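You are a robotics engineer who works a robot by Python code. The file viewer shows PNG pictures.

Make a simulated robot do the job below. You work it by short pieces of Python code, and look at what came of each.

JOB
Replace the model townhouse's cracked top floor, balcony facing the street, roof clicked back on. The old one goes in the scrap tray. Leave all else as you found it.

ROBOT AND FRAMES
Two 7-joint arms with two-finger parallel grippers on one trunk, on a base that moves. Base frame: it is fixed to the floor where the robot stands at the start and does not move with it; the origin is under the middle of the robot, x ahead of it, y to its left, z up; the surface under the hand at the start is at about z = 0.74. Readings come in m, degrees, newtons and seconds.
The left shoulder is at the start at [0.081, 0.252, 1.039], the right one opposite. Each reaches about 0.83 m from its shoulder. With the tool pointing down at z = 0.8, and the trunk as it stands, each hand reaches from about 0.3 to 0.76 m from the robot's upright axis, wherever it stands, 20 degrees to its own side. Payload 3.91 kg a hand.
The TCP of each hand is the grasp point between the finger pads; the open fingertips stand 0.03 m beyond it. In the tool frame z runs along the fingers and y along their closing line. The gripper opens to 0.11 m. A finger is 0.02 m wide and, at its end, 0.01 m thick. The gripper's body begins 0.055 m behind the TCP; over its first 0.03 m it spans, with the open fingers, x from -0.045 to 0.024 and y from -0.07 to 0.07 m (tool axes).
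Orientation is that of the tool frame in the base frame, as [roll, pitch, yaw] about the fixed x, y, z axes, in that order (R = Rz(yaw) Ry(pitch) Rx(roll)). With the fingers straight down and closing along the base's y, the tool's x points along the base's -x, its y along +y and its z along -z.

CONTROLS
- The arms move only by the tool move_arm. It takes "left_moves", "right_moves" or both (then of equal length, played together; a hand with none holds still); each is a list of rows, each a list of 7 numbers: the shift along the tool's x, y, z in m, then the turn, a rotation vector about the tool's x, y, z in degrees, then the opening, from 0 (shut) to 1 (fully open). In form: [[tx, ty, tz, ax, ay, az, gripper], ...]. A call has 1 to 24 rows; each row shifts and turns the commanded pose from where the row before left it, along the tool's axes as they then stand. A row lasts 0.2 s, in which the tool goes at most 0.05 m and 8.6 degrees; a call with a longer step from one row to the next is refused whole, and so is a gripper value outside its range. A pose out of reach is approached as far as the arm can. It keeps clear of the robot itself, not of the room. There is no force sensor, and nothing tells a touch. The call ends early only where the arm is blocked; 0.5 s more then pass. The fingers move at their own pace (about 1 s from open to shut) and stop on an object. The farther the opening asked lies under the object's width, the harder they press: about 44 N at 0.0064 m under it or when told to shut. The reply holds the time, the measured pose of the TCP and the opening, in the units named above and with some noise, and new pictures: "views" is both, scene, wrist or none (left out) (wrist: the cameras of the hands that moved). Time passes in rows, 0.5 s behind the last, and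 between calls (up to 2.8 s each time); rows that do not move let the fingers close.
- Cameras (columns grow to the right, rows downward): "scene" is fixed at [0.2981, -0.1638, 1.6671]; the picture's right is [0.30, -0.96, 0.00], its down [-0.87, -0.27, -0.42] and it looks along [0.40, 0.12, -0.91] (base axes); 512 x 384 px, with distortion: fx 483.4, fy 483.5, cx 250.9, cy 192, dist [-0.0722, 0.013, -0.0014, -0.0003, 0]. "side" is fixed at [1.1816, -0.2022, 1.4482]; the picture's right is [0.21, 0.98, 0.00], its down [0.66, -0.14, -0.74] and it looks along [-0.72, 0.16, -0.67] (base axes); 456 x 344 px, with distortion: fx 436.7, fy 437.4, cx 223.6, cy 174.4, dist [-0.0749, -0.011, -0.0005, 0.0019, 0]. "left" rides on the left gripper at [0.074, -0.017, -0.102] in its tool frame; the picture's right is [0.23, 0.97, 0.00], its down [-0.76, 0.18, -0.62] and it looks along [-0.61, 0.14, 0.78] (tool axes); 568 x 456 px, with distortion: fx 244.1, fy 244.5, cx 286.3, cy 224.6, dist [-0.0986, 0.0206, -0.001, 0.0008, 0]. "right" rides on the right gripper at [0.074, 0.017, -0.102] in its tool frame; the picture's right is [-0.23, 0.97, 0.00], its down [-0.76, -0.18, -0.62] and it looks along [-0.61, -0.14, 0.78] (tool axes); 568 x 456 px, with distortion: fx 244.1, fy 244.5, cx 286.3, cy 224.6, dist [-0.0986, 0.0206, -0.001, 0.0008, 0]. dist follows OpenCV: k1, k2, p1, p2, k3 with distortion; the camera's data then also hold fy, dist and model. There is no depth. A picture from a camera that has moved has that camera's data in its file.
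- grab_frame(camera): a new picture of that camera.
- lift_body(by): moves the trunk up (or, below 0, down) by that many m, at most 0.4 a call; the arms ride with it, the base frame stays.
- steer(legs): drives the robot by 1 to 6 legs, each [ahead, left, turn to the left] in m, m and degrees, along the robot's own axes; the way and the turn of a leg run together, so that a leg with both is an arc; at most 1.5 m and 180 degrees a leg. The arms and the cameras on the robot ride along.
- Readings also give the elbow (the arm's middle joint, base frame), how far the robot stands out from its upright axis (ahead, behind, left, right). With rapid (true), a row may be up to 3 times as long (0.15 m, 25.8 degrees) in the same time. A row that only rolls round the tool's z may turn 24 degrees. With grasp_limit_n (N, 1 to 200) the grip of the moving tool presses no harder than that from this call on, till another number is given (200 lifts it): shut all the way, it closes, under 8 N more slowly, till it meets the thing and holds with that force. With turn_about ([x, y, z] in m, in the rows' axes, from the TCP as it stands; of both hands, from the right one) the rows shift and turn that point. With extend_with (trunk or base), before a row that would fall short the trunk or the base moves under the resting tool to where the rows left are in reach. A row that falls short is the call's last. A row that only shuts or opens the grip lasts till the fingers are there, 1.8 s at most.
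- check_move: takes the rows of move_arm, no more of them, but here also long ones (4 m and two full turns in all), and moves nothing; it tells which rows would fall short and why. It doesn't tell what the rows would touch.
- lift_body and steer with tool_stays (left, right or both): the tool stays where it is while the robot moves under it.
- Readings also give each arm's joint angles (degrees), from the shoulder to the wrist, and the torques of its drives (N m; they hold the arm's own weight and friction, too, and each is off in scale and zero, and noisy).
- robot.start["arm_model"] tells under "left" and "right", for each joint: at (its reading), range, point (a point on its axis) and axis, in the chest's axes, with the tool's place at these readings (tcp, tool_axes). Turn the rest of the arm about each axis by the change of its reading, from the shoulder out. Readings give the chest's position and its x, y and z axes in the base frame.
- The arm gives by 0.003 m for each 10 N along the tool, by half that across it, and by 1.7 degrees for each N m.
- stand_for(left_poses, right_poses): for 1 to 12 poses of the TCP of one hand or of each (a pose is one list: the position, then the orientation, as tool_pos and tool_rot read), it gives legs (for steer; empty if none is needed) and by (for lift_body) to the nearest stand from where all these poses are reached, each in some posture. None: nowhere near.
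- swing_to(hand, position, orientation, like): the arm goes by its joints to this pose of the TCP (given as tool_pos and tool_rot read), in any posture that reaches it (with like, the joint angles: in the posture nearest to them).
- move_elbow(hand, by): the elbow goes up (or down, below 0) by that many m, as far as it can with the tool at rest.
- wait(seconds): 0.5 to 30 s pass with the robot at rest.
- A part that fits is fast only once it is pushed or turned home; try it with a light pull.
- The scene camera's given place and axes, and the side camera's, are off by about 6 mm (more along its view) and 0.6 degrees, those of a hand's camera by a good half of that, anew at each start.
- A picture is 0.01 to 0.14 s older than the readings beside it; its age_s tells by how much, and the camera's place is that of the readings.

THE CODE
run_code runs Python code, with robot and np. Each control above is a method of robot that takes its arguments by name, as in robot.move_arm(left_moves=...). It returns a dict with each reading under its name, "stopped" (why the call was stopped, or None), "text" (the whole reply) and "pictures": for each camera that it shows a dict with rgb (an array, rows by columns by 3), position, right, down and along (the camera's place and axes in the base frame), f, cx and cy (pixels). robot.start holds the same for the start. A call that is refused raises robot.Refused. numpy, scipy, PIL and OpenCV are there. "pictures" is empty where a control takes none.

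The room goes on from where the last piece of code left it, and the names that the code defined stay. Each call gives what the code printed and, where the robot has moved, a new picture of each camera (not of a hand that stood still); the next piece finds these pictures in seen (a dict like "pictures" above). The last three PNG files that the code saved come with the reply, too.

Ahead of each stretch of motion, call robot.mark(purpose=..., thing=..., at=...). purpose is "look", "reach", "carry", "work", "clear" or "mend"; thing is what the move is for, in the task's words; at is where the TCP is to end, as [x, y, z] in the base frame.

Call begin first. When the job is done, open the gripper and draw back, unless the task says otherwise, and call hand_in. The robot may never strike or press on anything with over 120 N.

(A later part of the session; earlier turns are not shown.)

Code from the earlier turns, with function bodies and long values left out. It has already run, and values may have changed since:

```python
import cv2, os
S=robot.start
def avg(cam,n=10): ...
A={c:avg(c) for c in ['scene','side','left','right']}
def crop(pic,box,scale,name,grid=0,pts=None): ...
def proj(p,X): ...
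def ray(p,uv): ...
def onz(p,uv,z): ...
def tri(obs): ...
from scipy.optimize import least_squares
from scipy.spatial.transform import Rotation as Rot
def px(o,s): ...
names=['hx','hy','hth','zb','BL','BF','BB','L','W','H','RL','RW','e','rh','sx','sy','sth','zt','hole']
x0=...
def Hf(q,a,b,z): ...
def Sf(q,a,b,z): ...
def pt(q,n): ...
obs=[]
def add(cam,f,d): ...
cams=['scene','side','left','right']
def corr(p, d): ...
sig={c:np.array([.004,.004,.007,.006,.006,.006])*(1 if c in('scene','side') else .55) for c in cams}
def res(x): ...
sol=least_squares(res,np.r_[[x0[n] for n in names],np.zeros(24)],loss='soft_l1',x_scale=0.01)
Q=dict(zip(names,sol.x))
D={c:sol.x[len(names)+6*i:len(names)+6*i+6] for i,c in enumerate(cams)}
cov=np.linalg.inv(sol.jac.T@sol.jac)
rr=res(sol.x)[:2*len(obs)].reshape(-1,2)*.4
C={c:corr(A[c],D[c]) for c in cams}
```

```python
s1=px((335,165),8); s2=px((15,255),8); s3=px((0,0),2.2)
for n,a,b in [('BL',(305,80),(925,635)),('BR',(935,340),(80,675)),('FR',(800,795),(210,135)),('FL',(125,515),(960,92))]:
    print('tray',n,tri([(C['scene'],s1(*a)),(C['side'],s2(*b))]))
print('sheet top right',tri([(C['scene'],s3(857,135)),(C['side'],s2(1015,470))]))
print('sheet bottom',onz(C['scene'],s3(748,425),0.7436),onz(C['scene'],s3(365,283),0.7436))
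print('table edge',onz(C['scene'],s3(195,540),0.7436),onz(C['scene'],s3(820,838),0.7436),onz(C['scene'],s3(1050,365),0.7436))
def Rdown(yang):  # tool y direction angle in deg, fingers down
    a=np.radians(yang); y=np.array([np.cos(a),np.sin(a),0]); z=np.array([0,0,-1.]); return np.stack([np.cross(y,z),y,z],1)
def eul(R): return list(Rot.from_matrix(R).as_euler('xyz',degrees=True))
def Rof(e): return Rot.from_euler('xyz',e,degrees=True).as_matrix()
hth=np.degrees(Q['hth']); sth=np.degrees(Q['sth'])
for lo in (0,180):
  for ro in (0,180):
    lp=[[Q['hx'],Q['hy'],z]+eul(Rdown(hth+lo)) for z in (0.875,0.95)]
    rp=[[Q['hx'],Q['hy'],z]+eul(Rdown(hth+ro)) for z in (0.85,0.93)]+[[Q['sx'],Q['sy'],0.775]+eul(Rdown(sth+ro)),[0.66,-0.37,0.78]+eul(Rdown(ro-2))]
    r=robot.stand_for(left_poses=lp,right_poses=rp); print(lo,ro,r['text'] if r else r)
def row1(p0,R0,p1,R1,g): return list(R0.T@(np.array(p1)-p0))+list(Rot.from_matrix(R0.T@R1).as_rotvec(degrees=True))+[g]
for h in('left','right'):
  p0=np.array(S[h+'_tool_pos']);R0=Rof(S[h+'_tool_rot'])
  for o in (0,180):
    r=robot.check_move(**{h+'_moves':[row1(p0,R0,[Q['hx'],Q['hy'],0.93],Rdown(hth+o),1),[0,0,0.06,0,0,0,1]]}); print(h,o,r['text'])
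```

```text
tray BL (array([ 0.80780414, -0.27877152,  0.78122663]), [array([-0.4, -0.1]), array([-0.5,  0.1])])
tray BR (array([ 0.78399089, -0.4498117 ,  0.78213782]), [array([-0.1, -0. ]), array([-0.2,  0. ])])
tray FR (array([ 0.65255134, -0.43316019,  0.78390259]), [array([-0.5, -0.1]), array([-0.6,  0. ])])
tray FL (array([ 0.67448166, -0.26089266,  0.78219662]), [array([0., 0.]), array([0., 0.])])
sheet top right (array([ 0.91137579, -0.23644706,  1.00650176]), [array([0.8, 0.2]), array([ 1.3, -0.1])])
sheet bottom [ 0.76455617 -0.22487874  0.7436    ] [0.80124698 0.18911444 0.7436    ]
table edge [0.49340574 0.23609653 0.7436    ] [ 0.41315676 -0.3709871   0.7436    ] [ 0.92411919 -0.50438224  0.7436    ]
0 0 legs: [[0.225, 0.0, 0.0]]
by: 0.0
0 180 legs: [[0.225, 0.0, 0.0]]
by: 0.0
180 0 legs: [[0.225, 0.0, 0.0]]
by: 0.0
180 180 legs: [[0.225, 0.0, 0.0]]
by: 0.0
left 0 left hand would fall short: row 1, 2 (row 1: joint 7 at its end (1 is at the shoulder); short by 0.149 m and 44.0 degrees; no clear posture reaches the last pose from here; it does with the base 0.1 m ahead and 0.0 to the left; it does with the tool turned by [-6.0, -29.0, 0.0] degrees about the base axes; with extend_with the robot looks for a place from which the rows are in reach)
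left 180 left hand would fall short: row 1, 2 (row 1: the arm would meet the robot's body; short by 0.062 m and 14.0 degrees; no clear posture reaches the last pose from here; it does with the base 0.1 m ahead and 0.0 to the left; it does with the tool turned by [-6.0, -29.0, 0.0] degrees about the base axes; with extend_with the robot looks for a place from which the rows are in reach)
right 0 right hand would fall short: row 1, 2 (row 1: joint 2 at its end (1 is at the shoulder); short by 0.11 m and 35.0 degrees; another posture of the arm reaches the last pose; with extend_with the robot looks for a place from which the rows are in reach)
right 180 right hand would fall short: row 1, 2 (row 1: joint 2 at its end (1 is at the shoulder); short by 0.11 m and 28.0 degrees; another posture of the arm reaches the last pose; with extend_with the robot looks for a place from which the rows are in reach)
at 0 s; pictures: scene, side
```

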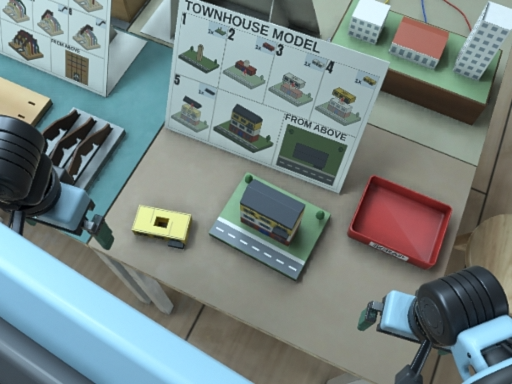

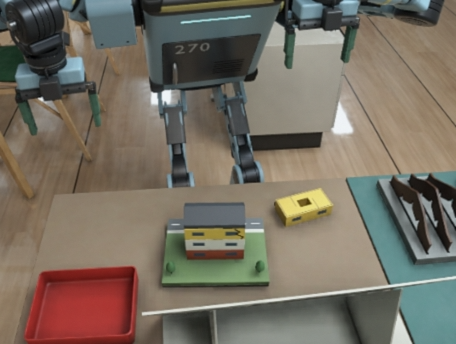

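```python
crop(A['side'],(0,0,456,220),2.6,'a.png',grid=50)
crop(A['left'],(0,0,568,260),2.1,'b.png',grid=50)
crop(A['right'],(0,0,568,260),2.1,'c.png',grid=50)
AM=S['arm_model']
def fk(h,q,allp=False):
    m=AM[h];R=np.eye(3);t=np.zeros(3);pts=[];ax=[]
    for i in range(7):
        p=np.array(m['point'][i]);a=np.array(m['axis'][i]);a/=np.linalg.norm(a)
        pts.append(R@p+t);ax.append(R@a)
        Ri=Rot.from_rotvec(a*np.radians(q[i]-m['at'][i])).as_matrix()
        t=R@(p-Ri@p)+t;R=R@Ri
    P=R@np.array(m['tcp'])+t;Rt=R@np.array(m['tool_axes']).T
    return (P,Rt,np.array(pts),np.array(ax)) if allp else (P,Rt)
cp0=np.array(S['chest position']);cR0=np.array(S['chest axes']).T
for h in('left','right'):
    P_,R_,pts,ax=fk(h,AM[h]['at'],True);print(h,cR0@P_+cp0,np.round(cR0@R_,3));print(np.round(pts@cR0.T+cp0,3))
for c,uv in (('side',(180,180)),('side',(248,175))): print(onz(C[c],uv,0.1),onz(C[c],uv,0.0))
```

```text
left [0.44753152 0.1516     1.05435576] [[-1. -0.  0.]
 [-0.  1. -0.]
 [-0. -0. -1.]]
[[0.081 0.183 1.04 ]
 [0.081 0.253 1.04 ]
 [0.162 0.308 1.055]
 [0.365 0.415 1.105]
 [0.41  0.337 1.156]
 [0.448 0.152 1.244]
 [0.447 0.152 1.189]]
right [ 0.46065728 -0.3518      0.98667104] [[-1.     0.     0.001]
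 [ 0.     1.    -0.   ]
 [-0.001 -0.    -1.   ]]
[[ 0.081 -0.181  1.04 ]
 [ 0.081 -0.251  1.04 ]
 [ 0.107 -0.332  1.092]
 [ 0.198 -0.51   1.216]
 [ 0.294 -0.472  1.213]
 [ 0.46  -0.352  1.177]
 [ 0.461 -0.352  1.122]]
[-0.27674019 -0.08786262  0.1       ] [-0.38504252 -0.07940971  0.        ]
[-0.24260212  0.22066677  0.1       ] [-0.34836155  0.25210161  0.        ]
at 0 s; pictures: a.png, b.png, c.png
```

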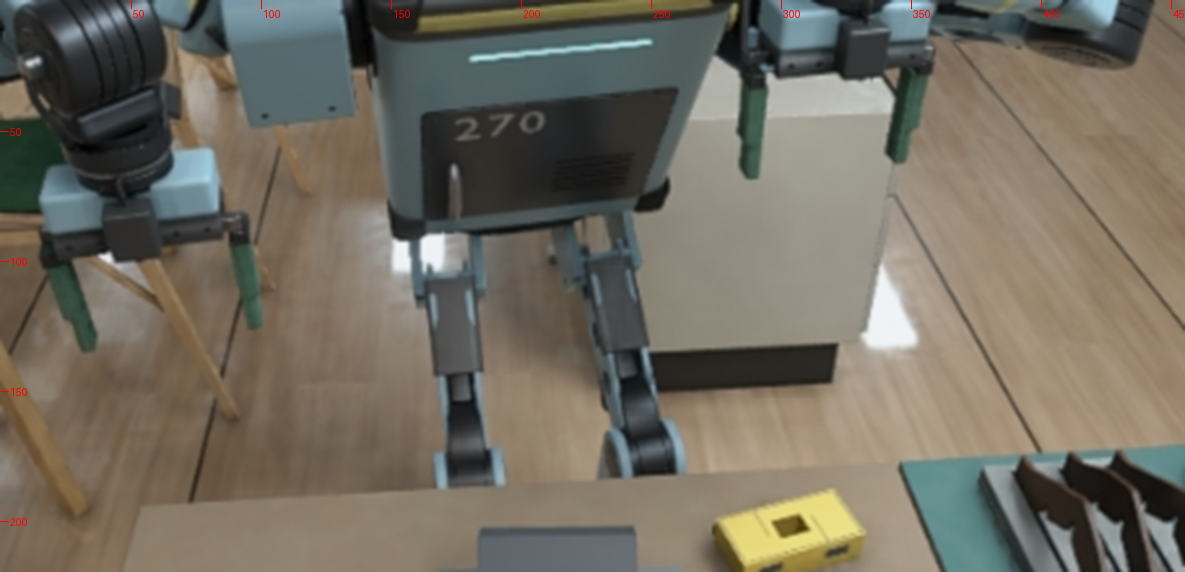

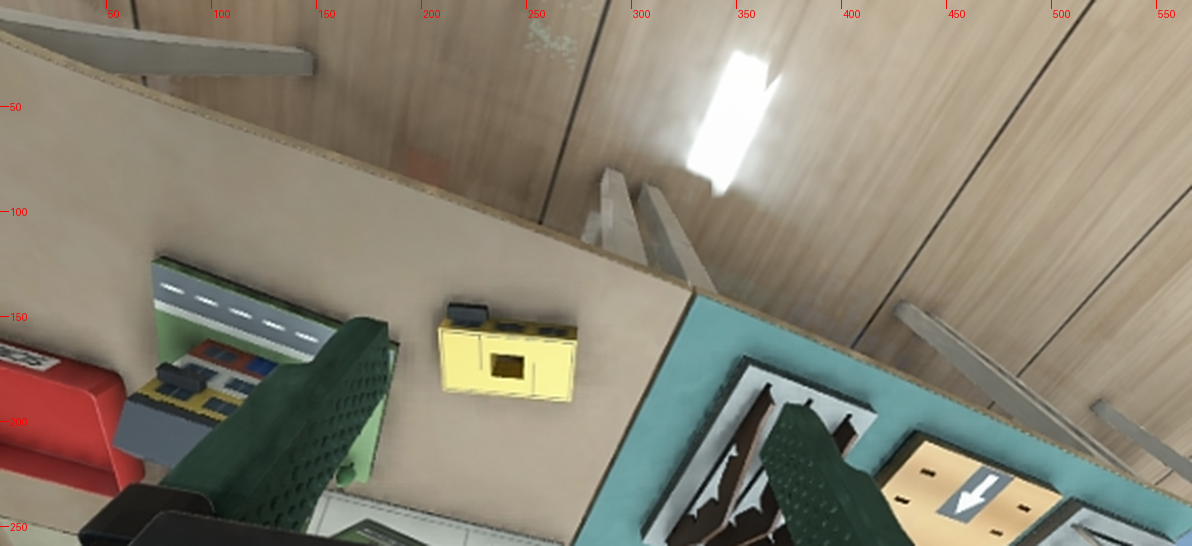

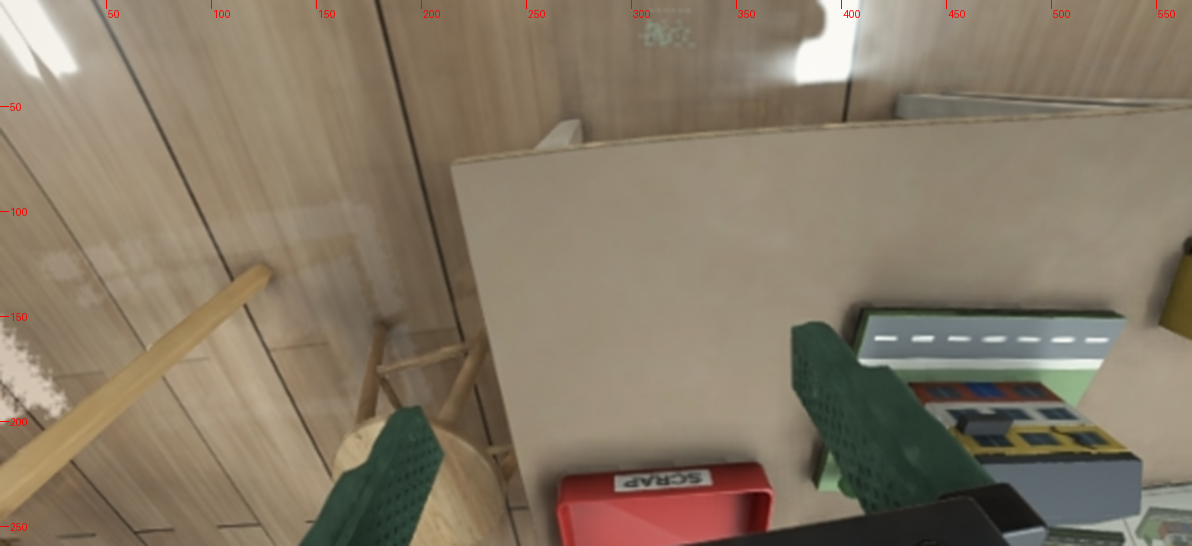

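```python
Hc=np.array([Q['hx'],Q['hy'],0]);Sc=np.array([Q['sx'],Q['sy'],0]);Tc=np.array([0.73,-0.356,0]);Z=np.array([0,0,1.])
def chk(h,wps,sh):
    p=np.array(S[h+'_tool_pos']);R=Rof(S[h+'_tool_rot']);rows=[]
    for w,Rw in wps:
        w=np.array(w)-sh; rows.append(row1(p,R,w,Rw,1));p,R=w,Rw
    return robot.check_move(**{h+'_moves':rows})['text']
for dx in (0.12,0.16,0.2):
    sh=np.array([dx,0,0])
    for o in (0,180):
        print(dx,o,'L',chk('left',[(Hc+Z*0.95,Rdown(hth+o)),(Hc+Z*0.875,Rdown(hth+o)),(Hc+Z*0.95,Rdown(hth+o)),([0.62,0.3,1.0],Rdown(hth+o))],sh)[:260])
        print(dx,o,'R',chk('right',[(Hc+Z*0.93,Rdown(hth+o)),(Hc+Z*0.85,Rdown(hth+o)),(Hc+Z*0.93,Rdown(hth+o)),(Tc+Z*0.88,Rdown(hth+o)),(Tc+Z*0.78,Rdown(hth+o)),(Tc+Z*0.9,Rdown(hth+o))],sh)[:260])
```

```text
0.12 0 L left hand would fall short: row 1, 2, 3, 4 (row 1: joint 7 at its end (1 is at the shoulder); short by 0.087 m and 31.0 degrees; another posture of the arm reaches the last pose; with extend_with the robot looks for a place from which the rows are in reach)
0.12 0 R right hand would fall short: row 1, 2, 3, 4 (row 1: joint 2 at its end (1 is at the shoulder); short by 0.039 m and 14.0 degrees; another posture of the arm reaches the last pose; with extend_with the robot looks for a place from which the rows are in reach)
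0.12 180 L every row is in reach
0.12 180 R right hand would fall short: row 1, 2, 3, 4 (row 1: joint 2 at its end (1 is at the shoulder); short by 0.039 m and 12.0 degrees; another posture of the arm reaches the last pose; with extend_with the robot looks for a place from which the rows are in reach)
0.16 0 L left hand would fall short: row 1, 2, 3, 4 (row 1: joint 7 at its end (1 is at the shoulder); short by 0.07 m and 26.0 degrees; another posture of the arm reaches the last pose; with extend_with the robot looks for a place from which the rows are in reach)
0.16 0 R right hand would fall short: row 1, 2, 3 (row 1: joint 2 at its end (1 is at the shoulder); short by 0.022 m and 8.0 degrees; another posture of the arm reaches the last pose; with extend_with the robot looks for a place from which the rows are in reach)
0.16 180 L every row is in reach
0.16 180 R right hand would fall short: row 1, 2, 3 (row 1: joint 2 at its end (1 is at the shoulder); short by 0.021 m and 6.0 degrees; another posture of the arm reaches the last pose; with extend_with the robot looks for a place from which the rows are in reach)
0.2 0 L left hand would fall short: row 1, 2, 3, 4 (row 1: joint 6, 7 at its end (1 is at the shoulder); short by 0.053 m and 20.0 degrees; another posture of the arm reaches the last pose; with extend_with the robot looks for a place from which the rows are in reach)
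0.2 0 R right hand would fall short: row 1, 2, 3 (row 1: joint 2, 7 at its end (1 is at the shoulder); short by 0.015 m and 6.0 degrees; another posture of the arm reaches the last pose; with extend_with the robot looks for a place from which the rows are in reach)
0.2 180 L every row is in reach
0.2 180 R right hand would fall short: row 1, 2, 3 (row 1: joint 2 at its end (1 is at the shoulder); short by 0.008 m and 2.0 degrees; another posture of the arm reaches the last pose; with extend_with the robot looks for a place from which the rows are in reach)
at 0 s; pictures: scene, side
```

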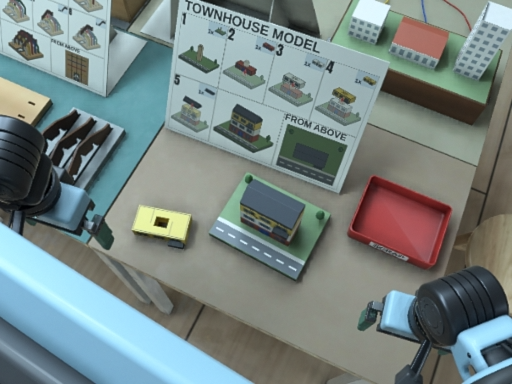

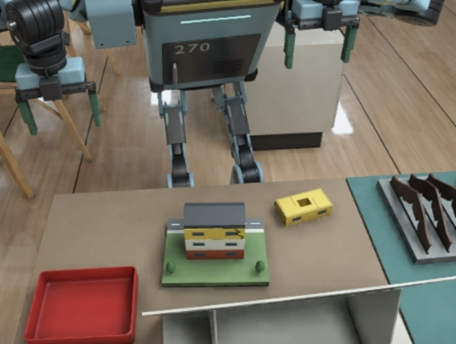

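```python
def ik(h,P,R,q0,cp,cR,w=0.0,qref=None):
    Pc=cR.T@(np.array(P)-cp);Rc=cR.T@R
    rg=np.array(AM[h]['range']);q=np.clip(np.array(q0,float),rg[:,0]+.5,rg[:,1]-.5)
    for it in range(150):
        p,r,pts,ax=fk(h,q,True)
        e=np.r_[Pc-p,0.3*Rot.from_matrix(Rc@r.T).as_rotvec()]
        J=np.vstack([np.cross(ax,p-pts).T,0.3*ax.T])
        Jp=J.T@np.linalg.inv(J@J.T+1e-4*np.eye(6))
        dq=np.degrees(Jp@e)
        if w:
            mid=rg.mean(1);half=(rg[:,1]-rg[:,0])/2;u=(q-mid)/half
            g=-u**5*w*(1 if it<120 else 0)
            dq+=(np.eye(7)-np.linalg.pinv(J)@J)@g
        n=np.abs(dq).max()
        if n>15:dq*=15/n
        q=np.clip(q+dq,rg[:,0],rg[:,1])
        if not w and np.linalg.norm(e)<1e-5:break
    p,r,pts,ax=fk(h,q,True)
    err=np.linalg.norm(np.r_[Pc-p,0.3*Rot.from_matrix(Rc@r.T).as_rotvec()])
    return q,err,cR@pts[3]+cp,np.minimum(q-rg[:,0],rg[:,1]-q).min()
for dx in (0.15,0.2):
  cp=cp0+[dx,0,0]
  for o in (0,180):
    print('dx',dx,'o',o)
    for n,P_,a in (('house',Hc+Z*0.85,hth),('house hi',Hc+Z*0.95,hth),('tray',Tc+Z*0.78,hth),('spare',Sc+Z*0.775,sth),('spare hi',Sc+Z*0.92,sth)):
        q,err,el,m=ik('right',P_,Rdown(a+o),[120,35,-66,100,-70,100,0] ,cp,cR0,w=8)
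        q2,err2,el2,m2=ik('right',P_,Rdown(a+o),[120,35,-66,100,110,-80,0] ,cp,cR0,w=8)
        print(' ',n,np.round(q),round(err,4),np.round(el,2),'|',np.round(q2),round(err2,4),np.round(el2,2))
    for z in (0.875,0.95):
        q,err,el,m=ik('left',Hc+Z*z,Rdown(hth+o),AM['left']['at'],cp,cR0,w=8);print('  left',np.round(q),round(err,4),np.round(el,2))
```

```text
dx 0.15 o 0
  house [128.  30. -95. 104. -87.  86.  -4.] 0.0 [ 0.53 -0.39  1.06] | [128.  30. -96. 104.  93. -86. 172.] 0.0182 [ 0.53 -0.39  1.06]
  house hi [138.  29. -92. 101. -76.  93.  -6.] 0.0 [ 0.53 -0.39  1.12] | [144.  29. -99. 101. 108. -88. 172.] 0.0012 [ 0.52 -0.38  1.14]
  tray [116.  52. -90.  84. -94.  83. -46.] 0.0 [ 0.46 -0.5   1.01] | [111.  52. -82.  84.  82. -87. 134.] 0.0 [ 0.45 -0.49  0.99]
  spare [120.  -4. -99.  88. -93.  81.  -4.] 0.0 [ 0.56 -0.2   1.01] | [104.  -4. -82.  88.  70. -98. 172.] 0.0009 [ 0.54 -0.2   0.93]
  spare hi [137.  -3. -92.  88. -77.  88.  -6.] 0.0 [ 0.55 -0.2   1.11] | [143.  -4. -98.  88. 110. -82. 172.] 0.0011 [ 0.54 -0.2   1.14]
  left [ 125.   -5.  -87.   73.  -90.   93. -172.] 0.1608 [0.56 0.19 1.05]
  left [ 128.   -7.  -78.   70.  -89.  103. -172.] 0.1656 [0.56 0.18 1.07]
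dx 0.15 o 180
  house [ 134.   29. -103.  104.  -83.   80.  172.] 0.0156 [ 0.53 -0.39  1.09] | [125.  30. -92. 104.  91. -88.  -4.] 0.0 [ 0.53 -0.39  1.05]
  house hi [ 147.   28. -102.  101.  -70.   86.  172.] 0.0 [ 0.52 -0.38  1.15] | [136.  29. -89. 101. 102. -95.  -6.] 0.0 [ 0.53 -0.39  1.11]
  tray [115.  52. -89.  84. -95.  84. 134.] 0.0 [ 0.46 -0.49  1.01] | [112.  52. -84.  84.  83. -86. -46.] 0.0 [ 0.46 -0.49  1.  ]
  spare [ 108.   -3.  -86.   88. -106.   94.  172.] 0.0073 [ 0.55 -0.2   0.95] | [117.  -3. -95.  88.  83. -85.  -5.] 0.0 [ 0.56 -0.2   1.  ]
  spare hi [ 148.   -5. -103.   88.  -65.   77.  170.] 0.0 [ 0.53 -0.2   1.17] | [134.  -3. -89.  88. 100. -91.  -5.] 0.0 [ 0.56 -0.2   1.1 ]
  left [131.  -6. -95.  73. -82.  87. -23.] 0.0 [0.56 0.19 1.08]
  left [139.  -6. -92.  70. -75.  92. -25.] 0.0 [0.55 0.19 1.12]
dx 0.2 o 0
  house [128.  32. -95. 115. -88.  86.   4.] 0.0 [ 0.58 -0.4   1.06] | [ 140.   30. -109.  115.   99.  -75.  172.] 0.0567 [ 0.57 -0.39  1.12]
  house hi [139.  32. -90. 112. -75.  93.   2.] 0.0 [ 0.57 -0.4   1.12] | [ 163.   26. -119.  112.  121.  -71.  172.] 0.0046 [ 0.53 -0.38  1.23]
  tray [113.  59. -88.  98. -96.  84. -40.] 0.0 [ 0.47 -0.52  1.01] | [108.  59. -81.  98.  82. -87. 140.] 0.0 [ 0.47 -0.52  0.99]
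  spare [ 120.   -4. -100.   97.  -94.   81.    5.] 0.0 [ 0.61 -0.2   1.02] | [  87.   -7.  -69.   97.   53. -115.  172.] 0.0004 [ 0.55 -0.18  0.85]
  spare hi [137.  -3. -90.  97. -76.  87.   3.] 0.0 [ 0.6  -0.2   1.12] | [ 160.   -7. -111.   97.  127.  -64.  172.] 0.0007 [ 0.55 -0.18  1.23]
  left [ 124.   -4.  -86.   85.  -90.   94. -172.] 0.1092 [0.61 0.2  1.05]
  left [ 126.   -5.  -75.   82.  -89.  105. -172.] 0.1119 [0.61 0.19 1.06]
dx 0.2 o 180
  house [ 153.   24. -125.  115.  -72.   61.  172.] 0.038 [ 0.56 -0.36  1.18] | [126.  32. -93. 115.  91. -88.   4.] 0.0 [ 0.58 -0.4   1.05]
  house hi [ 164.   26. -119.  112.  -59.   70.  172.] 0.0031 [ 0.53 -0.37  1.23] | [137.  32. -87. 112. 104. -95.   3.] 0.0 [ 0.57 -0.4   1.11]
  tray [112.  59. -86.  98. -97.  85. 140.] 0.0 [ 0.47 -0.52  1.  ] | [110.  59. -84.  98.  83. -86. -40.] 0.0 [ 0.47 -0.52  1.  ]
  spare [  87.   -7.  -70.   97. -127.  115.  172.] 0.0012 [ 0.55 -0.18  0.85] | [117.  -4. -97.  97.  83. -84.   5.] 0.0 [ 0.61 -0.2   1.  ]
  spare hi [ 161.   -8. -111.   97.  -53.   64.  172.] 0.0002 [ 0.55 -0.18  1.23] | [135.  -3. -88.  97. 101. -90.   4.] 0.0 [ 0.6 -0.2  1.1]
  left [132.  -4. -94.  85. -82.  86. -13.] 0.0 [0.61 0.2  1.08]
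  left [140.  -4. -91.  82. -74.  90. -16.] 0.0 [0.6  0.2  1.13]
at 0 s; pictures: none, as the robot has not moved
```

```python
robot.mark(purpose="reach",thing="roof",at=[float(Q['hx']),float(Q['hy']),0.95])
r=robot.steer(legs=[[0.15,0,0]])
print(r['text'])
```

```text
time: 1.7
left_tool_pos: [0.5982, 0.1507, 1.0538]
left_tool_rot: [180.0, 0.0, -180.0]
left_opening: 0.1102
left_joint angles: [134.2, 33.7, -66.3, 106.3, -71.7, 115.2, -101.4]
left_joint torques: [15.79, -0.14, 7.25, -0.6, 0.05, 0.07, -0.28]
left_elbow: [0.5151, 0.4129, 1.103]
right_tool_pos: [0.6113, -0.3535, 0.9858]
right_tool_rot: [179.9, 0.0, -180.0]
right_opening: 0.1098
right_joint angles: [6.7, 126.4, 32.7, 110.1, 120.4, -79.9, 36.0]
right_joint torques: [11.12, 9.46, 7.07, -4.66, 0.25, -0.09, 0.32]
right_elbow: [0.3494, -0.5089, 1.2141]
trunk travel left (down, up): [-0.3, 0.214]
robot x, y, heading: [0.1489, -0.0025, -0.1]
stands out: [0.513, 0.315, 0.487, 0.592]
chest position: [0.2138, 0.0012, 1.0505]
chest axes: [[0.8325, 0.0, -0.554], [0.0, 1.0, 0.0], [0.554, 0.0, 0.8325]]
at 2 s; pictures: scene, right, left, side
```

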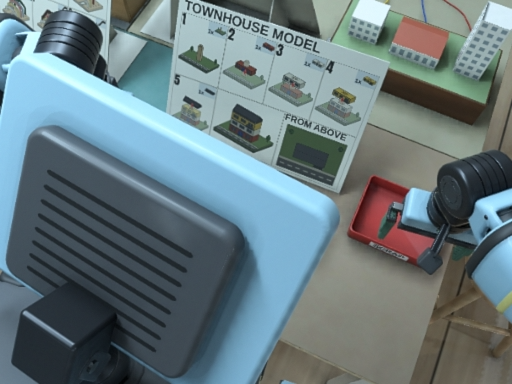

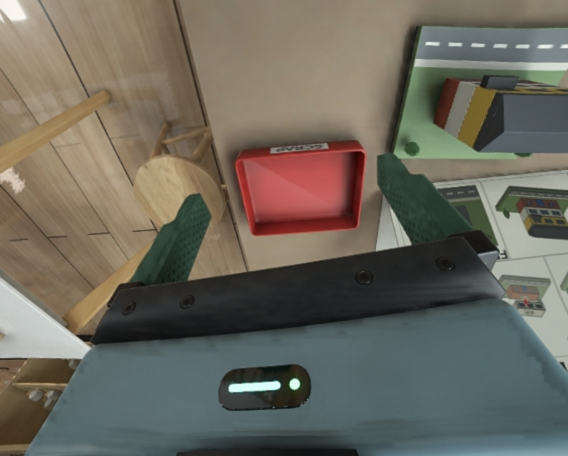

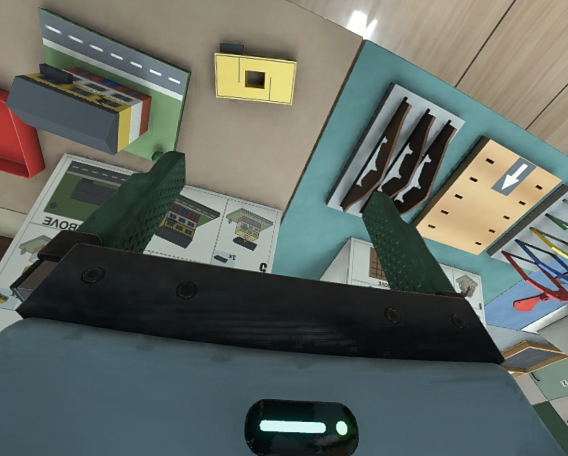

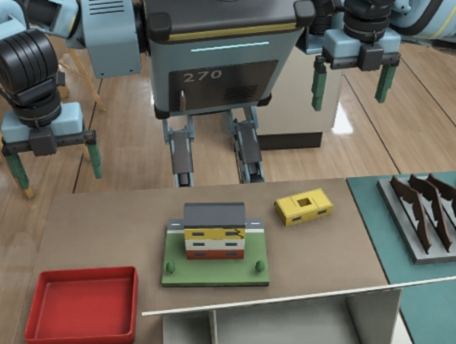

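```python
def avg(cam,n=10):
    fs=[];ps=[];Ms=[]
    for i in range(n):
        p=robot.grab_frame(camera=cam)['pictures'][cam]
        fs.append(p['rgb'].astype(float));ps.append(p['position']);Ms.append(np.stack([p['right'],p['down'],p['along']],1))
    q=dict(p); q['rgb']=np.clip(np.mean(fs,0)+0.5,0,255).astype(np.uint8)
    q['position']=np.mean(ps,0);q['psd']=np.std(ps,0)
    U,_,Vt=np.linalg.svd(np.mean(Ms,0));q['right'],q['down'],q['along']=(U@Vt).T
    q['cam']=cam
    return q
V={c+'0':dict(A[c],cam=c) for c in cams}
V['left1']=avg('left');V['right1']=avg('right')
for k in('left1','right1'):print(V[k]['position'],V[k]['psd'])
print(robot.grab_frame(camera='left').keys())
crop(V['left1'],(0,0,200,170),6,'a.png',grid=10)
crop(V['right1'],(385,15,568,170),6.5,'b.png',grid=10)
crop(V['left1'],(205,35,305,112),11,'c.png',grid=10)
```

```text
[0.5231 0.1335 1.1553] [1.11022302e-16 2.77555756e-17 2.22044605e-16]
[ 0.5364 -0.3355  1.087 ] [1.11022302e-16 5.55111512e-17 0.00000000e+00]
dict_keys(['stopped', 'text', 'taken', 'pictures'])
at 2 s; pictures: a.png, b.png, c.png
```

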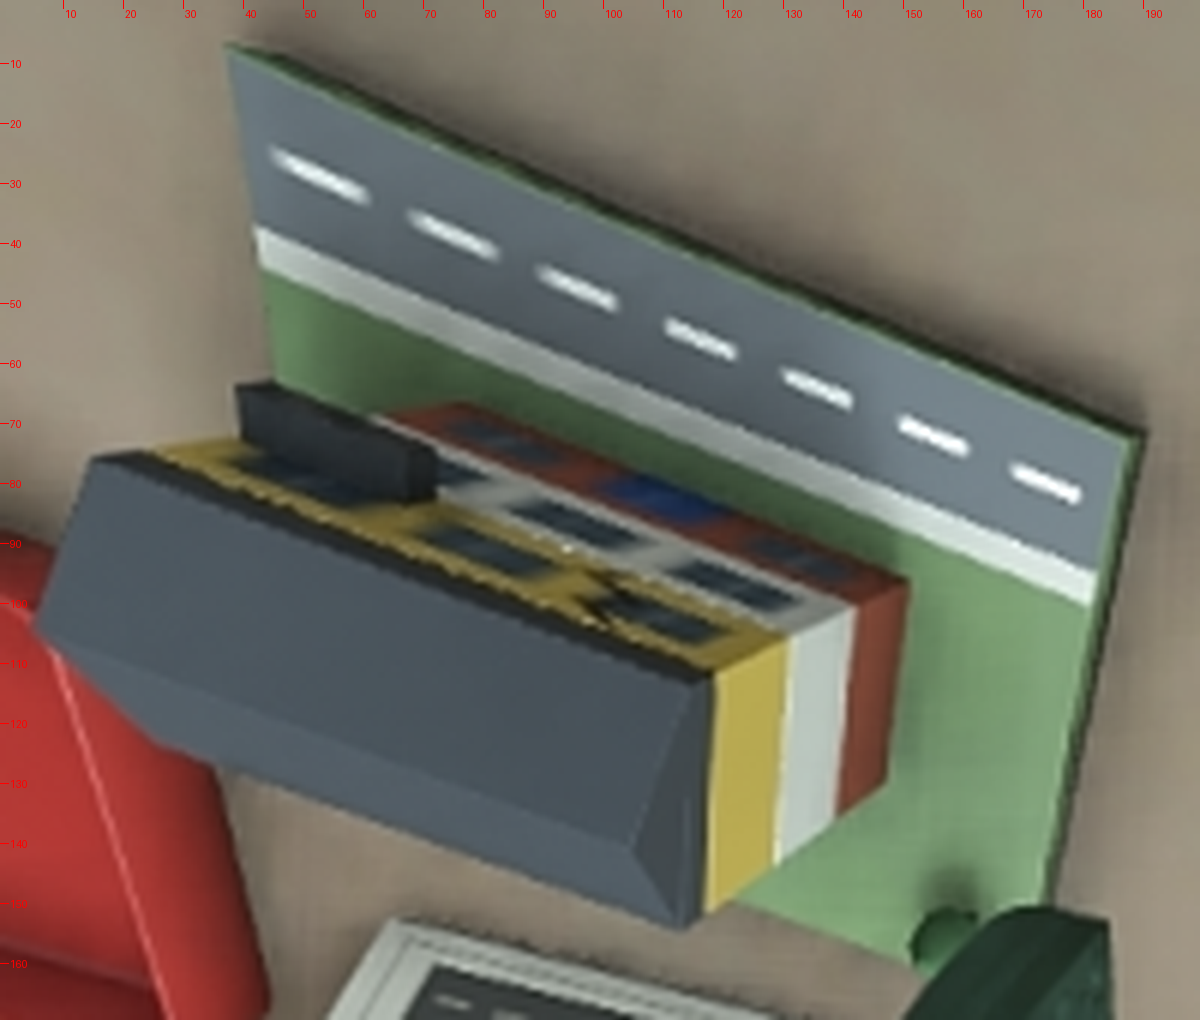

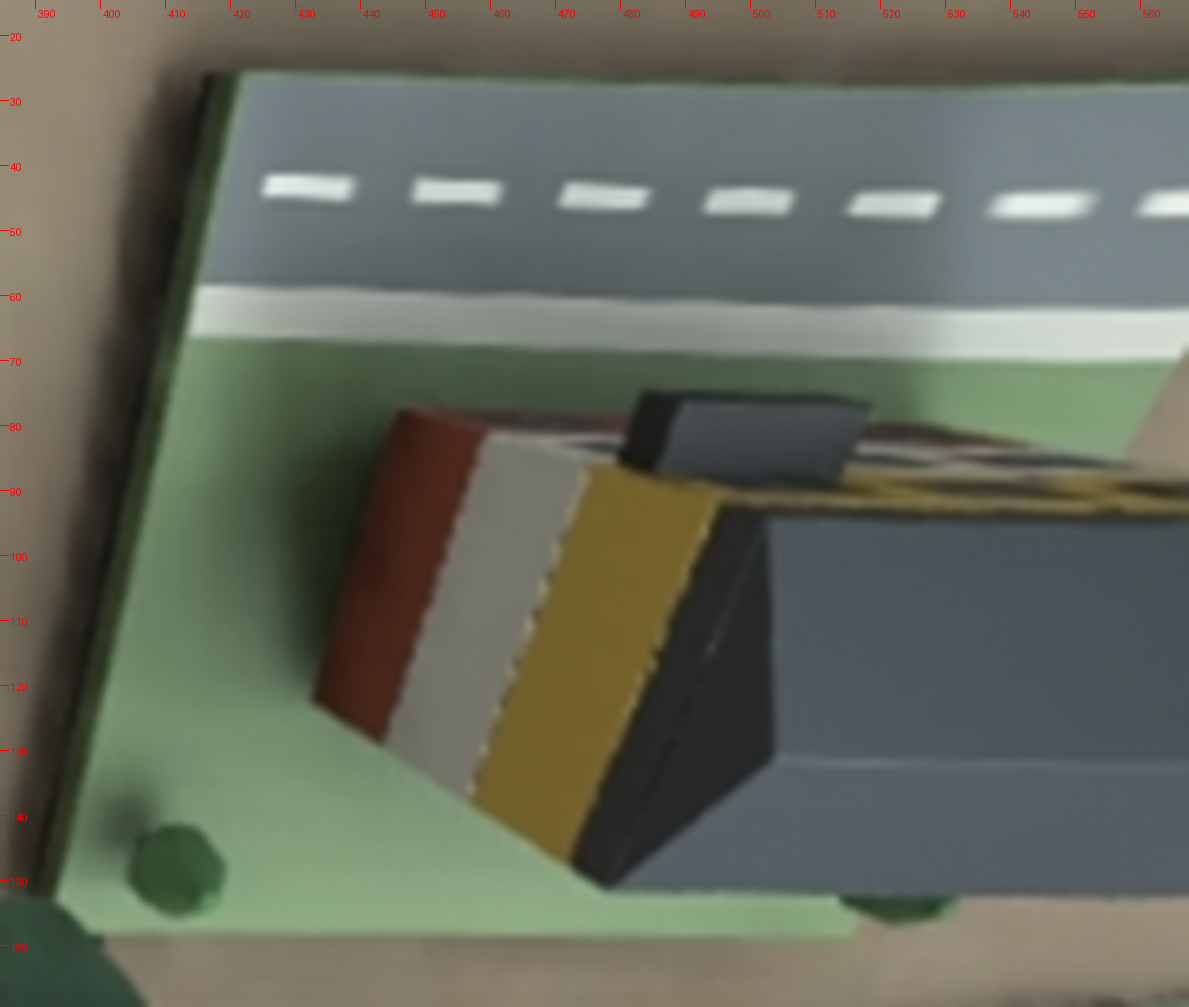

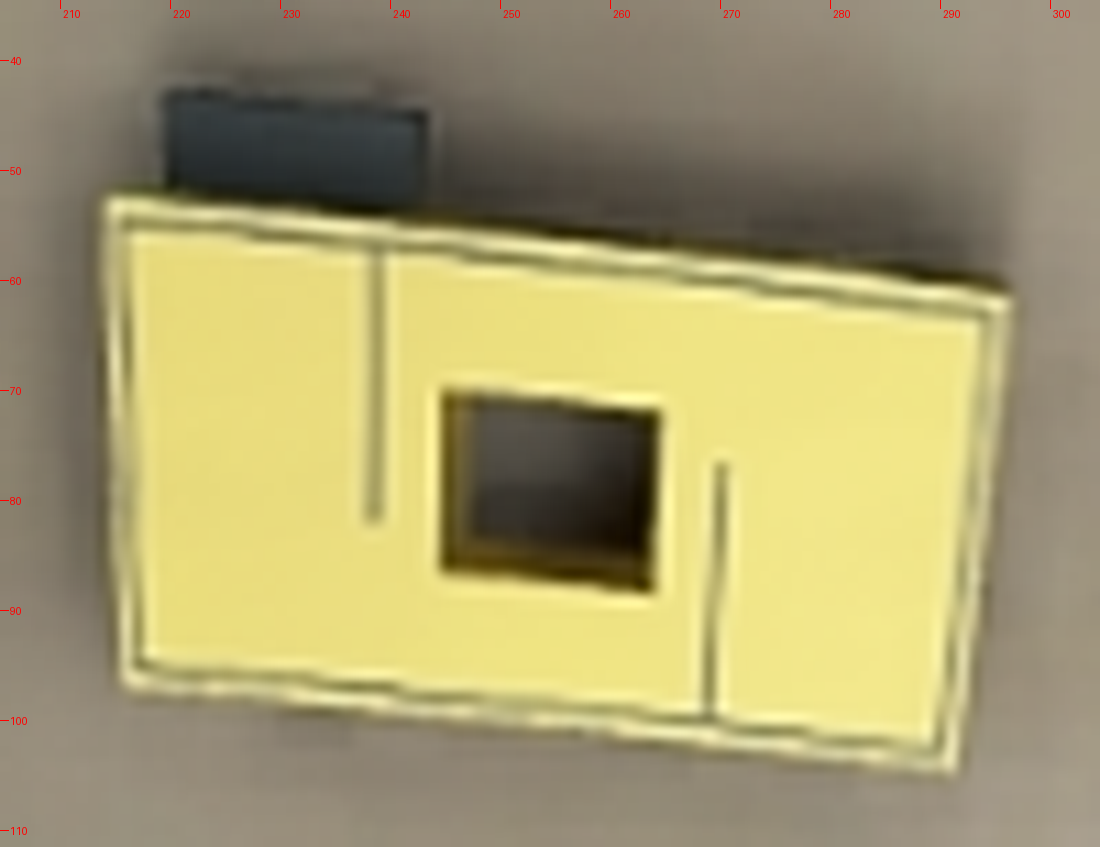

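```python
obs=[(c+'0',n,uv) for c,n,uv in obs if not (c=='left' and n=='sb_FR')]
add('left1',px((0,0),6),dict(base_FR=(224,42),base_FL=(1131,437),eave_FR=(92,457),f3_FR=(143,450),f1_FR=(383,414),f0_FR=(465,401),f0_FL=(909,578),f1_FL=(857,606),f2_FL=(791,636),f3_FL=(716,672),eave_FL=(693,682),ridge_ML=(632,848),ridge_MR=(34,630),eave_BR=(158,742),eave_BL=(684,929),f3_BL=(706,913),f2_BL=(775,866),f1_BL=(836,819),f0_BL=(886,783)))
add('right1',px((385,15),6.5),dict(base_FR=(241,71),f0_FR=(398,409),f1_FR=(489,431),f2_FR=(591,463),f3_FR=(722,502),eave_FR=(768,517),ridge_MR=(775,760),eave_BR=(608,889),f3_BR=(568,864),f2_BR=(468,800),f1_BR=(383,743),f0_BR=(311,702),base_BL=(853,937)))
add('left1',px((205,35),11),dict(st_FR=(103,197),st_FL=(1013,293),st_BL=(957,774),st_BR=(122,690),sh_FR=(441,386),sh_FL=(663,409),sh_BL=(655,594),sh_BR=(441,572)))
names=names+['holeL'];Q['holeL']=Q['hole']
_pt=pt
def pt(q,n):
    k,c=n.split('_')
    if k=='sh':
        a={'F':-1,'B':1}[c[0]]; b={'L':1,'R':-1}[c[1]]
        return Sf(q,a*q['hole'],b*q['holeL'],q['zt']+q['H'])
    return _pt(q,n)
def BA(verbose=True):
    global Q,D,CV
    hv=[v for v in V if V[v]['cam'] in('left','right') and any(o[0]==v for o in obs)]
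    n0=len(names)
    def unpack(x):
        q=dict(zip(names,x)); D={c:x[n0+6*i:n0+6*i+6] for i,c in enumerate(cams)}
        E={v:x[n0+24+6*i:n0+30+6*i] for i,v in enumerate(hv)}
        Cv={v:corr(V[v],D[V[v]['cam']]+E.get(v,0)) for v in V}
        return q,D,E,Cv
    byv={}
    for v,n,uv in obs: byv.setdefault(v,[]).append((n,uv))
    def res(x):
        q,D,E,Cv=unpack(x)
        r=[((proj(Cv[v],[pt(q,n) for n,uv in l])-np.array([uv for n,uv in l]))/0.45).ravel() for v,l in byv.items()]
        r+=[D[c]/sig[c] for c in cams]+[E[v]/np.array([.0006]*3+[.001]*3) for v in hv]
        return np.concatenate(r)
    sol=least_squares(res,np.r_[[Q[n] for n in names],np.concatenate([D[c] for c in cams]),np.zeros(6*len(hv))],loss='soft_l1',x_scale=0.01)
    Q,D,E,CV=unpack(sol.x);cov=np.linalg.inv(sol.jac.T@sol.jac)
    if verbose:
        print(', '.join(f"{n} {Q[n]:.4f}({cov[i,i]**.5*1e3:.1f})" for i,n in enumerate(names)));print(np.degrees([Q['hth'],Q['sth']]))
        for c in cams: print(c,np.round(D[c],4))
        rr=res(sol.x)[:2*len(obs)].reshape(-1,2)*.45;ol=[(v,n) for v,l in byv.items() for n,uv in l]
        print(rr.std(0),[(o,np.round(r,1)) for o,r in zip(ol,rr) if np.abs(r).max()>1.0])
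BA()
hth=np.degrees(Q['hth']); sth=np.degrees(Q['sth'])
st=r
cp=np.array(st['chest position']);cR=np.array(st['chest axes']).T
for tgt in ([0.61,-0.30,0.99],[0.62,-0.33,0.97]):
    qt,err,el,m=ik('right',tgt,Rdown(hth+180),[130,40,-90,100,95,-90,-20],cp,cR,w=8);print(np.round(qt),err,el)
    q0=np.array(st['right_joint angles'])
    for s in np.linspace(0,1,9):
        p,R_,pts,ax=fk('right',q0+(qt-q0)*s,True);print(np.round(cR@p+cp,3),np.round((cR@R_)[:,2],2),np.round(cR@pts[3]+cp,2))
```

```text
hx 0.6494(2.7), hy -0.1042(1.8), hth -0.2018(2.8), zb 0.7584(3.6), BL 0.0995(0.5), BF 0.0796(0.4), BB 0.0793(0.6), L 0.0547(0.3), W 0.0277(0.2), H 0.0303(0.2), RL 0.0545(0.3), RW 0.0275(0.2), e 0.0097(0.4), rh 0.0199(0.4), sx 0.5792(2.7), sy 0.1053(2.1), sth 0.1151(4.5), zt 0.7416(3.7), hole 0.0106(0.2), holeL 0.0136(0.2)
[-11.5612807    6.59500138]
scene [ 0.0025 -0.0015 -0.0147  0.001   0.0049 -0.0079]
side [ 0.0001  0.0022  0.0032  0.0017 -0.0008  0.002 ]
left [ 0.0016 -0.001   0.0043 -0.0021  0.0011  0.0073]
right [-0.0007  0.0008 -0.0038 -0.0005  0.0006  0.0001]
[0.30081935 0.29516218] [(('left1', 'f1_FR'), array([-1.1,  0.3]))]
[ 139.   60.  -84.  112.  105. -105.  -24.] 2.461602125061039e-16 [ 0.41531488 -0.5237252   1.09425339]
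[ 0.611 -0.351  0.987] [ 0. -0. -1.] [ 0.35 -0.51  1.22]
[ 0.584 -0.421  1.   ] [ 0.04  0.03 -1.  ] [ 0.29 -0.54  1.2 ]
[ 0.558 -0.461  0.99 ] [ 0.07  0.11 -0.99] [ 0.25 -0.56  1.16]
[ 0.546 -0.469  0.968] [ 0.07  0.21 -0.97] [ 0.23 -0.58  1.11]
[ 0.551 -0.451  0.946] [ 0.06  0.3  -0.95] [ 0.25 -0.58  1.06]
[ 0.567 -0.414  0.937] [ 0.02  0.34 -0.94] [ 0.28 -0.58  1.03]
[ 0.585 -0.37   0.942] [-0.02  0.31 -0.95] [ 0.33 -0.57  1.03]
[ 0.601 -0.329  0.961] [-0.04  0.19 -0.98] [ 0.38 -0.55  1.05]
[ 0.61 -0.3   0.99] [-0.  0. -1.] [ 0.42 -0.52  1.09]
[ 136.   63.  -84.  110.  101. -104.  -30.] 1.518614245193312e-16 [ 0.40250014 -0.53427589  1.08077482]
[ 0.611 -0.351  0.987] [ 0. -0. -1.] [ 0.35 -0.51  1.22]
[ 0.585 -0.423  0.999] [ 0.04  0.02 -1.  ] [ 0.29 -0.54  1.2 ]
[ 0.56  -0.466  0.989] [ 0.07  0.09 -0.99] [ 0.25 -0.56  1.16]
[ 0.546 -0.48   0.966] [ 0.07  0.18 -0.98] [ 0.23 -0.58  1.11]
[ 0.55  -0.468  0.942] [ 0.06  0.26 -0.96] [ 0.24 -0.58  1.07]
[ 0.566 -0.436  0.928] [ 0.03  0.3  -0.95] [ 0.27 -0.58  1.04]
[ 0.587 -0.396  0.928] [-0.01  0.28 -0.96] [ 0.32 -0.57  1.03]
[ 0.606 -0.358  0.943] [-0.03  0.18 -0.98] [ 0.37 -0.56  1.04]
[ 0.62 -0.33  0.97] [-0.  0. -1.] [ 0.4  -0.53  1.08]
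at 2 s; pictures: none, as the robot has not moved
```

```python
from scipy.spatial.transform import Slerp
cmd={'left':[np.array([0.5988,0.1507,1.0535]),Rdown(90.0),1.0],'right':[np.array([0.611,-0.353,0.986]),Rdown(90.0),1.0]}
def plan(h,wps,vmax=0.04,wmax=8.0,n=None,ease=True,smooth=0):
    """wps: list of (pos,R or None,grip or None); returns rows and the end pose"""
    p,R,g=cmd[h];Ps=[p];Rs=[R];Gs=[g]
    for w in wps:
        Ps.append(np.array(w[0],float));Rs.append(Rs[-1] if w[1] is None else w[1]);Gs.append(Gs[-1] if w[2] is None else w[2])
    c=[0]
    for i in range(1,len(Ps)):
        c.append(c[-1]+max(np.linalg.norm(Ps[i]-Ps[i-1])/vmax,np.degrees(Rot.from_matrix(Rs[i-1].T@Rs[i]).magnitude())/wmax,1e-3))
    c=np.array(c);T=c[-1]
    if n is None:n=max(1,int(np.ceil(T-1e-6))+(2 if ease and T>2 else 0))
    w=np.ones(n)
    if ease and n>=5: w[0]=0.5;w[-2]=0.7;w[-1]=0.3
    s=np.r_[0,np.cumsum(w)]/w.sum()*T;s[-1]=T
    PP=np.stack([np.interp(s,c,np.array(Ps)[:,k]) for k in range(3)],1)
    for _ in range(smooth): PP[1:-1]=0.25*PP[:-2]+0.5*PP[1:-1]+0.25*PP[2:]
    RR=Slerp(c,Rot.from_matrix(Rs))(np.clip(s,0,T)).as_matrix();GG=np.interp(s,c,Gs)
    rows=[[float(v) for v in row1(PP[i],RR[i],PP[i+1],RR[i+1],float(np.clip(GG[i+1],0,1)))] for i in range(n)]
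    return rows,[Ps[-1],Rs[-1],Gs[-1]]
log=[]
def report(r,hs):
    global st
    st=r;log.append(r)
    if r['stopped']:print('STOPPED',r['stopped'])
    for h in hs:
        print(h,'pos',r[h+'_tool_pos'],'diff mm',np.round((np.array(r[h+'_tool_pos'])-cmd[h][0])*1e3,1),'rotdiff',np.round(Rot.from_matrix(Rof(r[h+'_tool_rot'])@cmd[h][1].T).as_rotvec(degrees=True),2),'open',r[h+'_opening'])
        print('   q',r[h+'_joint angles'],'tau',r[h+'_joint torques'],'chest',r['chest position'])
def go(h,wps,extra=0,kw={},**k):
    rows,end=plan(h,wps,**k)
    rows+=[[0,0,0,0,0,0,end[2]]]*extra
    r=robot.move_arm(**{h+'_moves':rows},**kw);cmd[h]=end;report(r,[h])
    if 'short' in r['text'] : print(r['text'])
    return r
def test(h,wps,**k):
    rows,end=plan(h,wps,**k);print(len(rows),robot.check_move(**{h+'_moves':rows})['text'])
Hc=np.array([Q['hx'],Q['hy'],0]);RH=Rdown(hth+180)
wp=[(Hc+[-0.005,0.03,0.975],Rdown(hth+175),0.8),(Hc+Z*0.93,RH,0.75)]
test('left',wp,smooth=1)
robot.mark(purpose="reach",thing="roof",at=[float(v) for v in Hc+Z*0.93])
r=go('left',wp,smooth=1)
```

```text
13 every row is in reach
left pos [0.6483, -0.1044, 0.9306] diff mm [-1.1 -0.2  0.6] rotdiff [ 0.08 -0.12  0.06] open 0.0825
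   q [138.0, -5.9, -95.1, 71.5, -74.2, 88.5, -24.8] tau [18.09, 1.69, 8.12, -0.68, 0.03, 0.09, -0.25] chest [0.2136, -0.0, 1.0515]
at 5 s; pictures: scene, left, side
```

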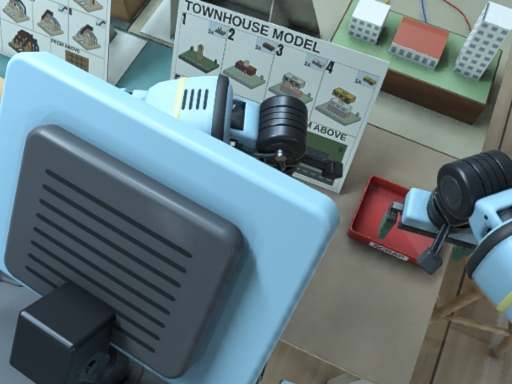

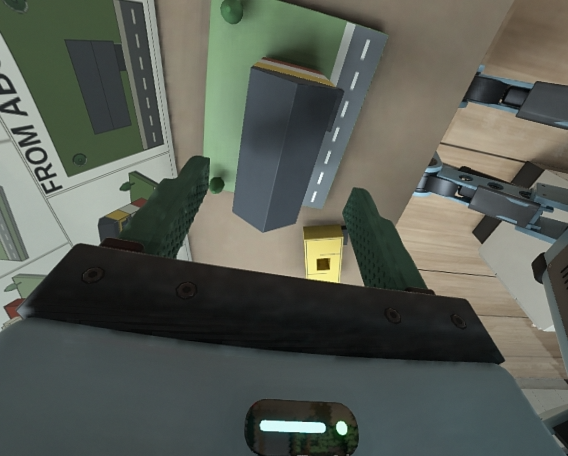

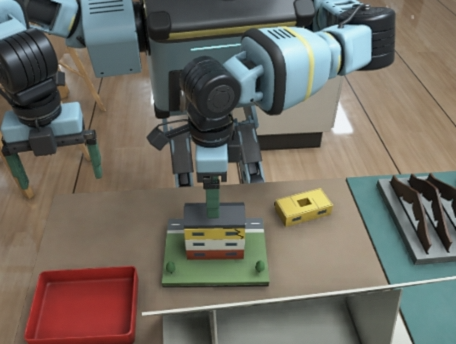

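```python
V['left2']=avg('left');V['right2']=avg('right');V['side2']=avg('side')
def cv(p): return corr(p,D[p['cam']])
def tool(h,r=None):
    r=r or st; return np.array(r[h+'_tool_pos']),Rof(r[h+'_tool_rot']),r[h+'_opening']
def tips(h,r=None):
    p,R,o=tool(h,r); return [p+R@[x,s*(o/2+t),0.03] for s in(-1,1) for x in(-.01,.01) for t in(0,0.01)]
hp=['base_FL','base_FR','base_BL','base_BR','eave_FL','eave_FR','eave_BL','eave_BR','ridge_ML','ridge_MR','f3_FR','f3_BR','f0_FR','f0_BR','st_FR','st_BR']
pts=[pt(Q,n) for n in hp]+tips('left')
crop(V['left2'],(180,0,410,260),4.5,'a.png',grid=10,pts=proj(cv(V['left2']),pts))
crop(V['right2'],(385,15,568,200),6,'b.png',grid=10,pts=proj(cv(V['right2']),pts))
crop(V['side2'],(170,160,260,270),9,'c.png',grid=10,pts=proj(cv(V['side2']),pts))
```

```text
at 5 s; pictures: a.png, b.png, c.png
```

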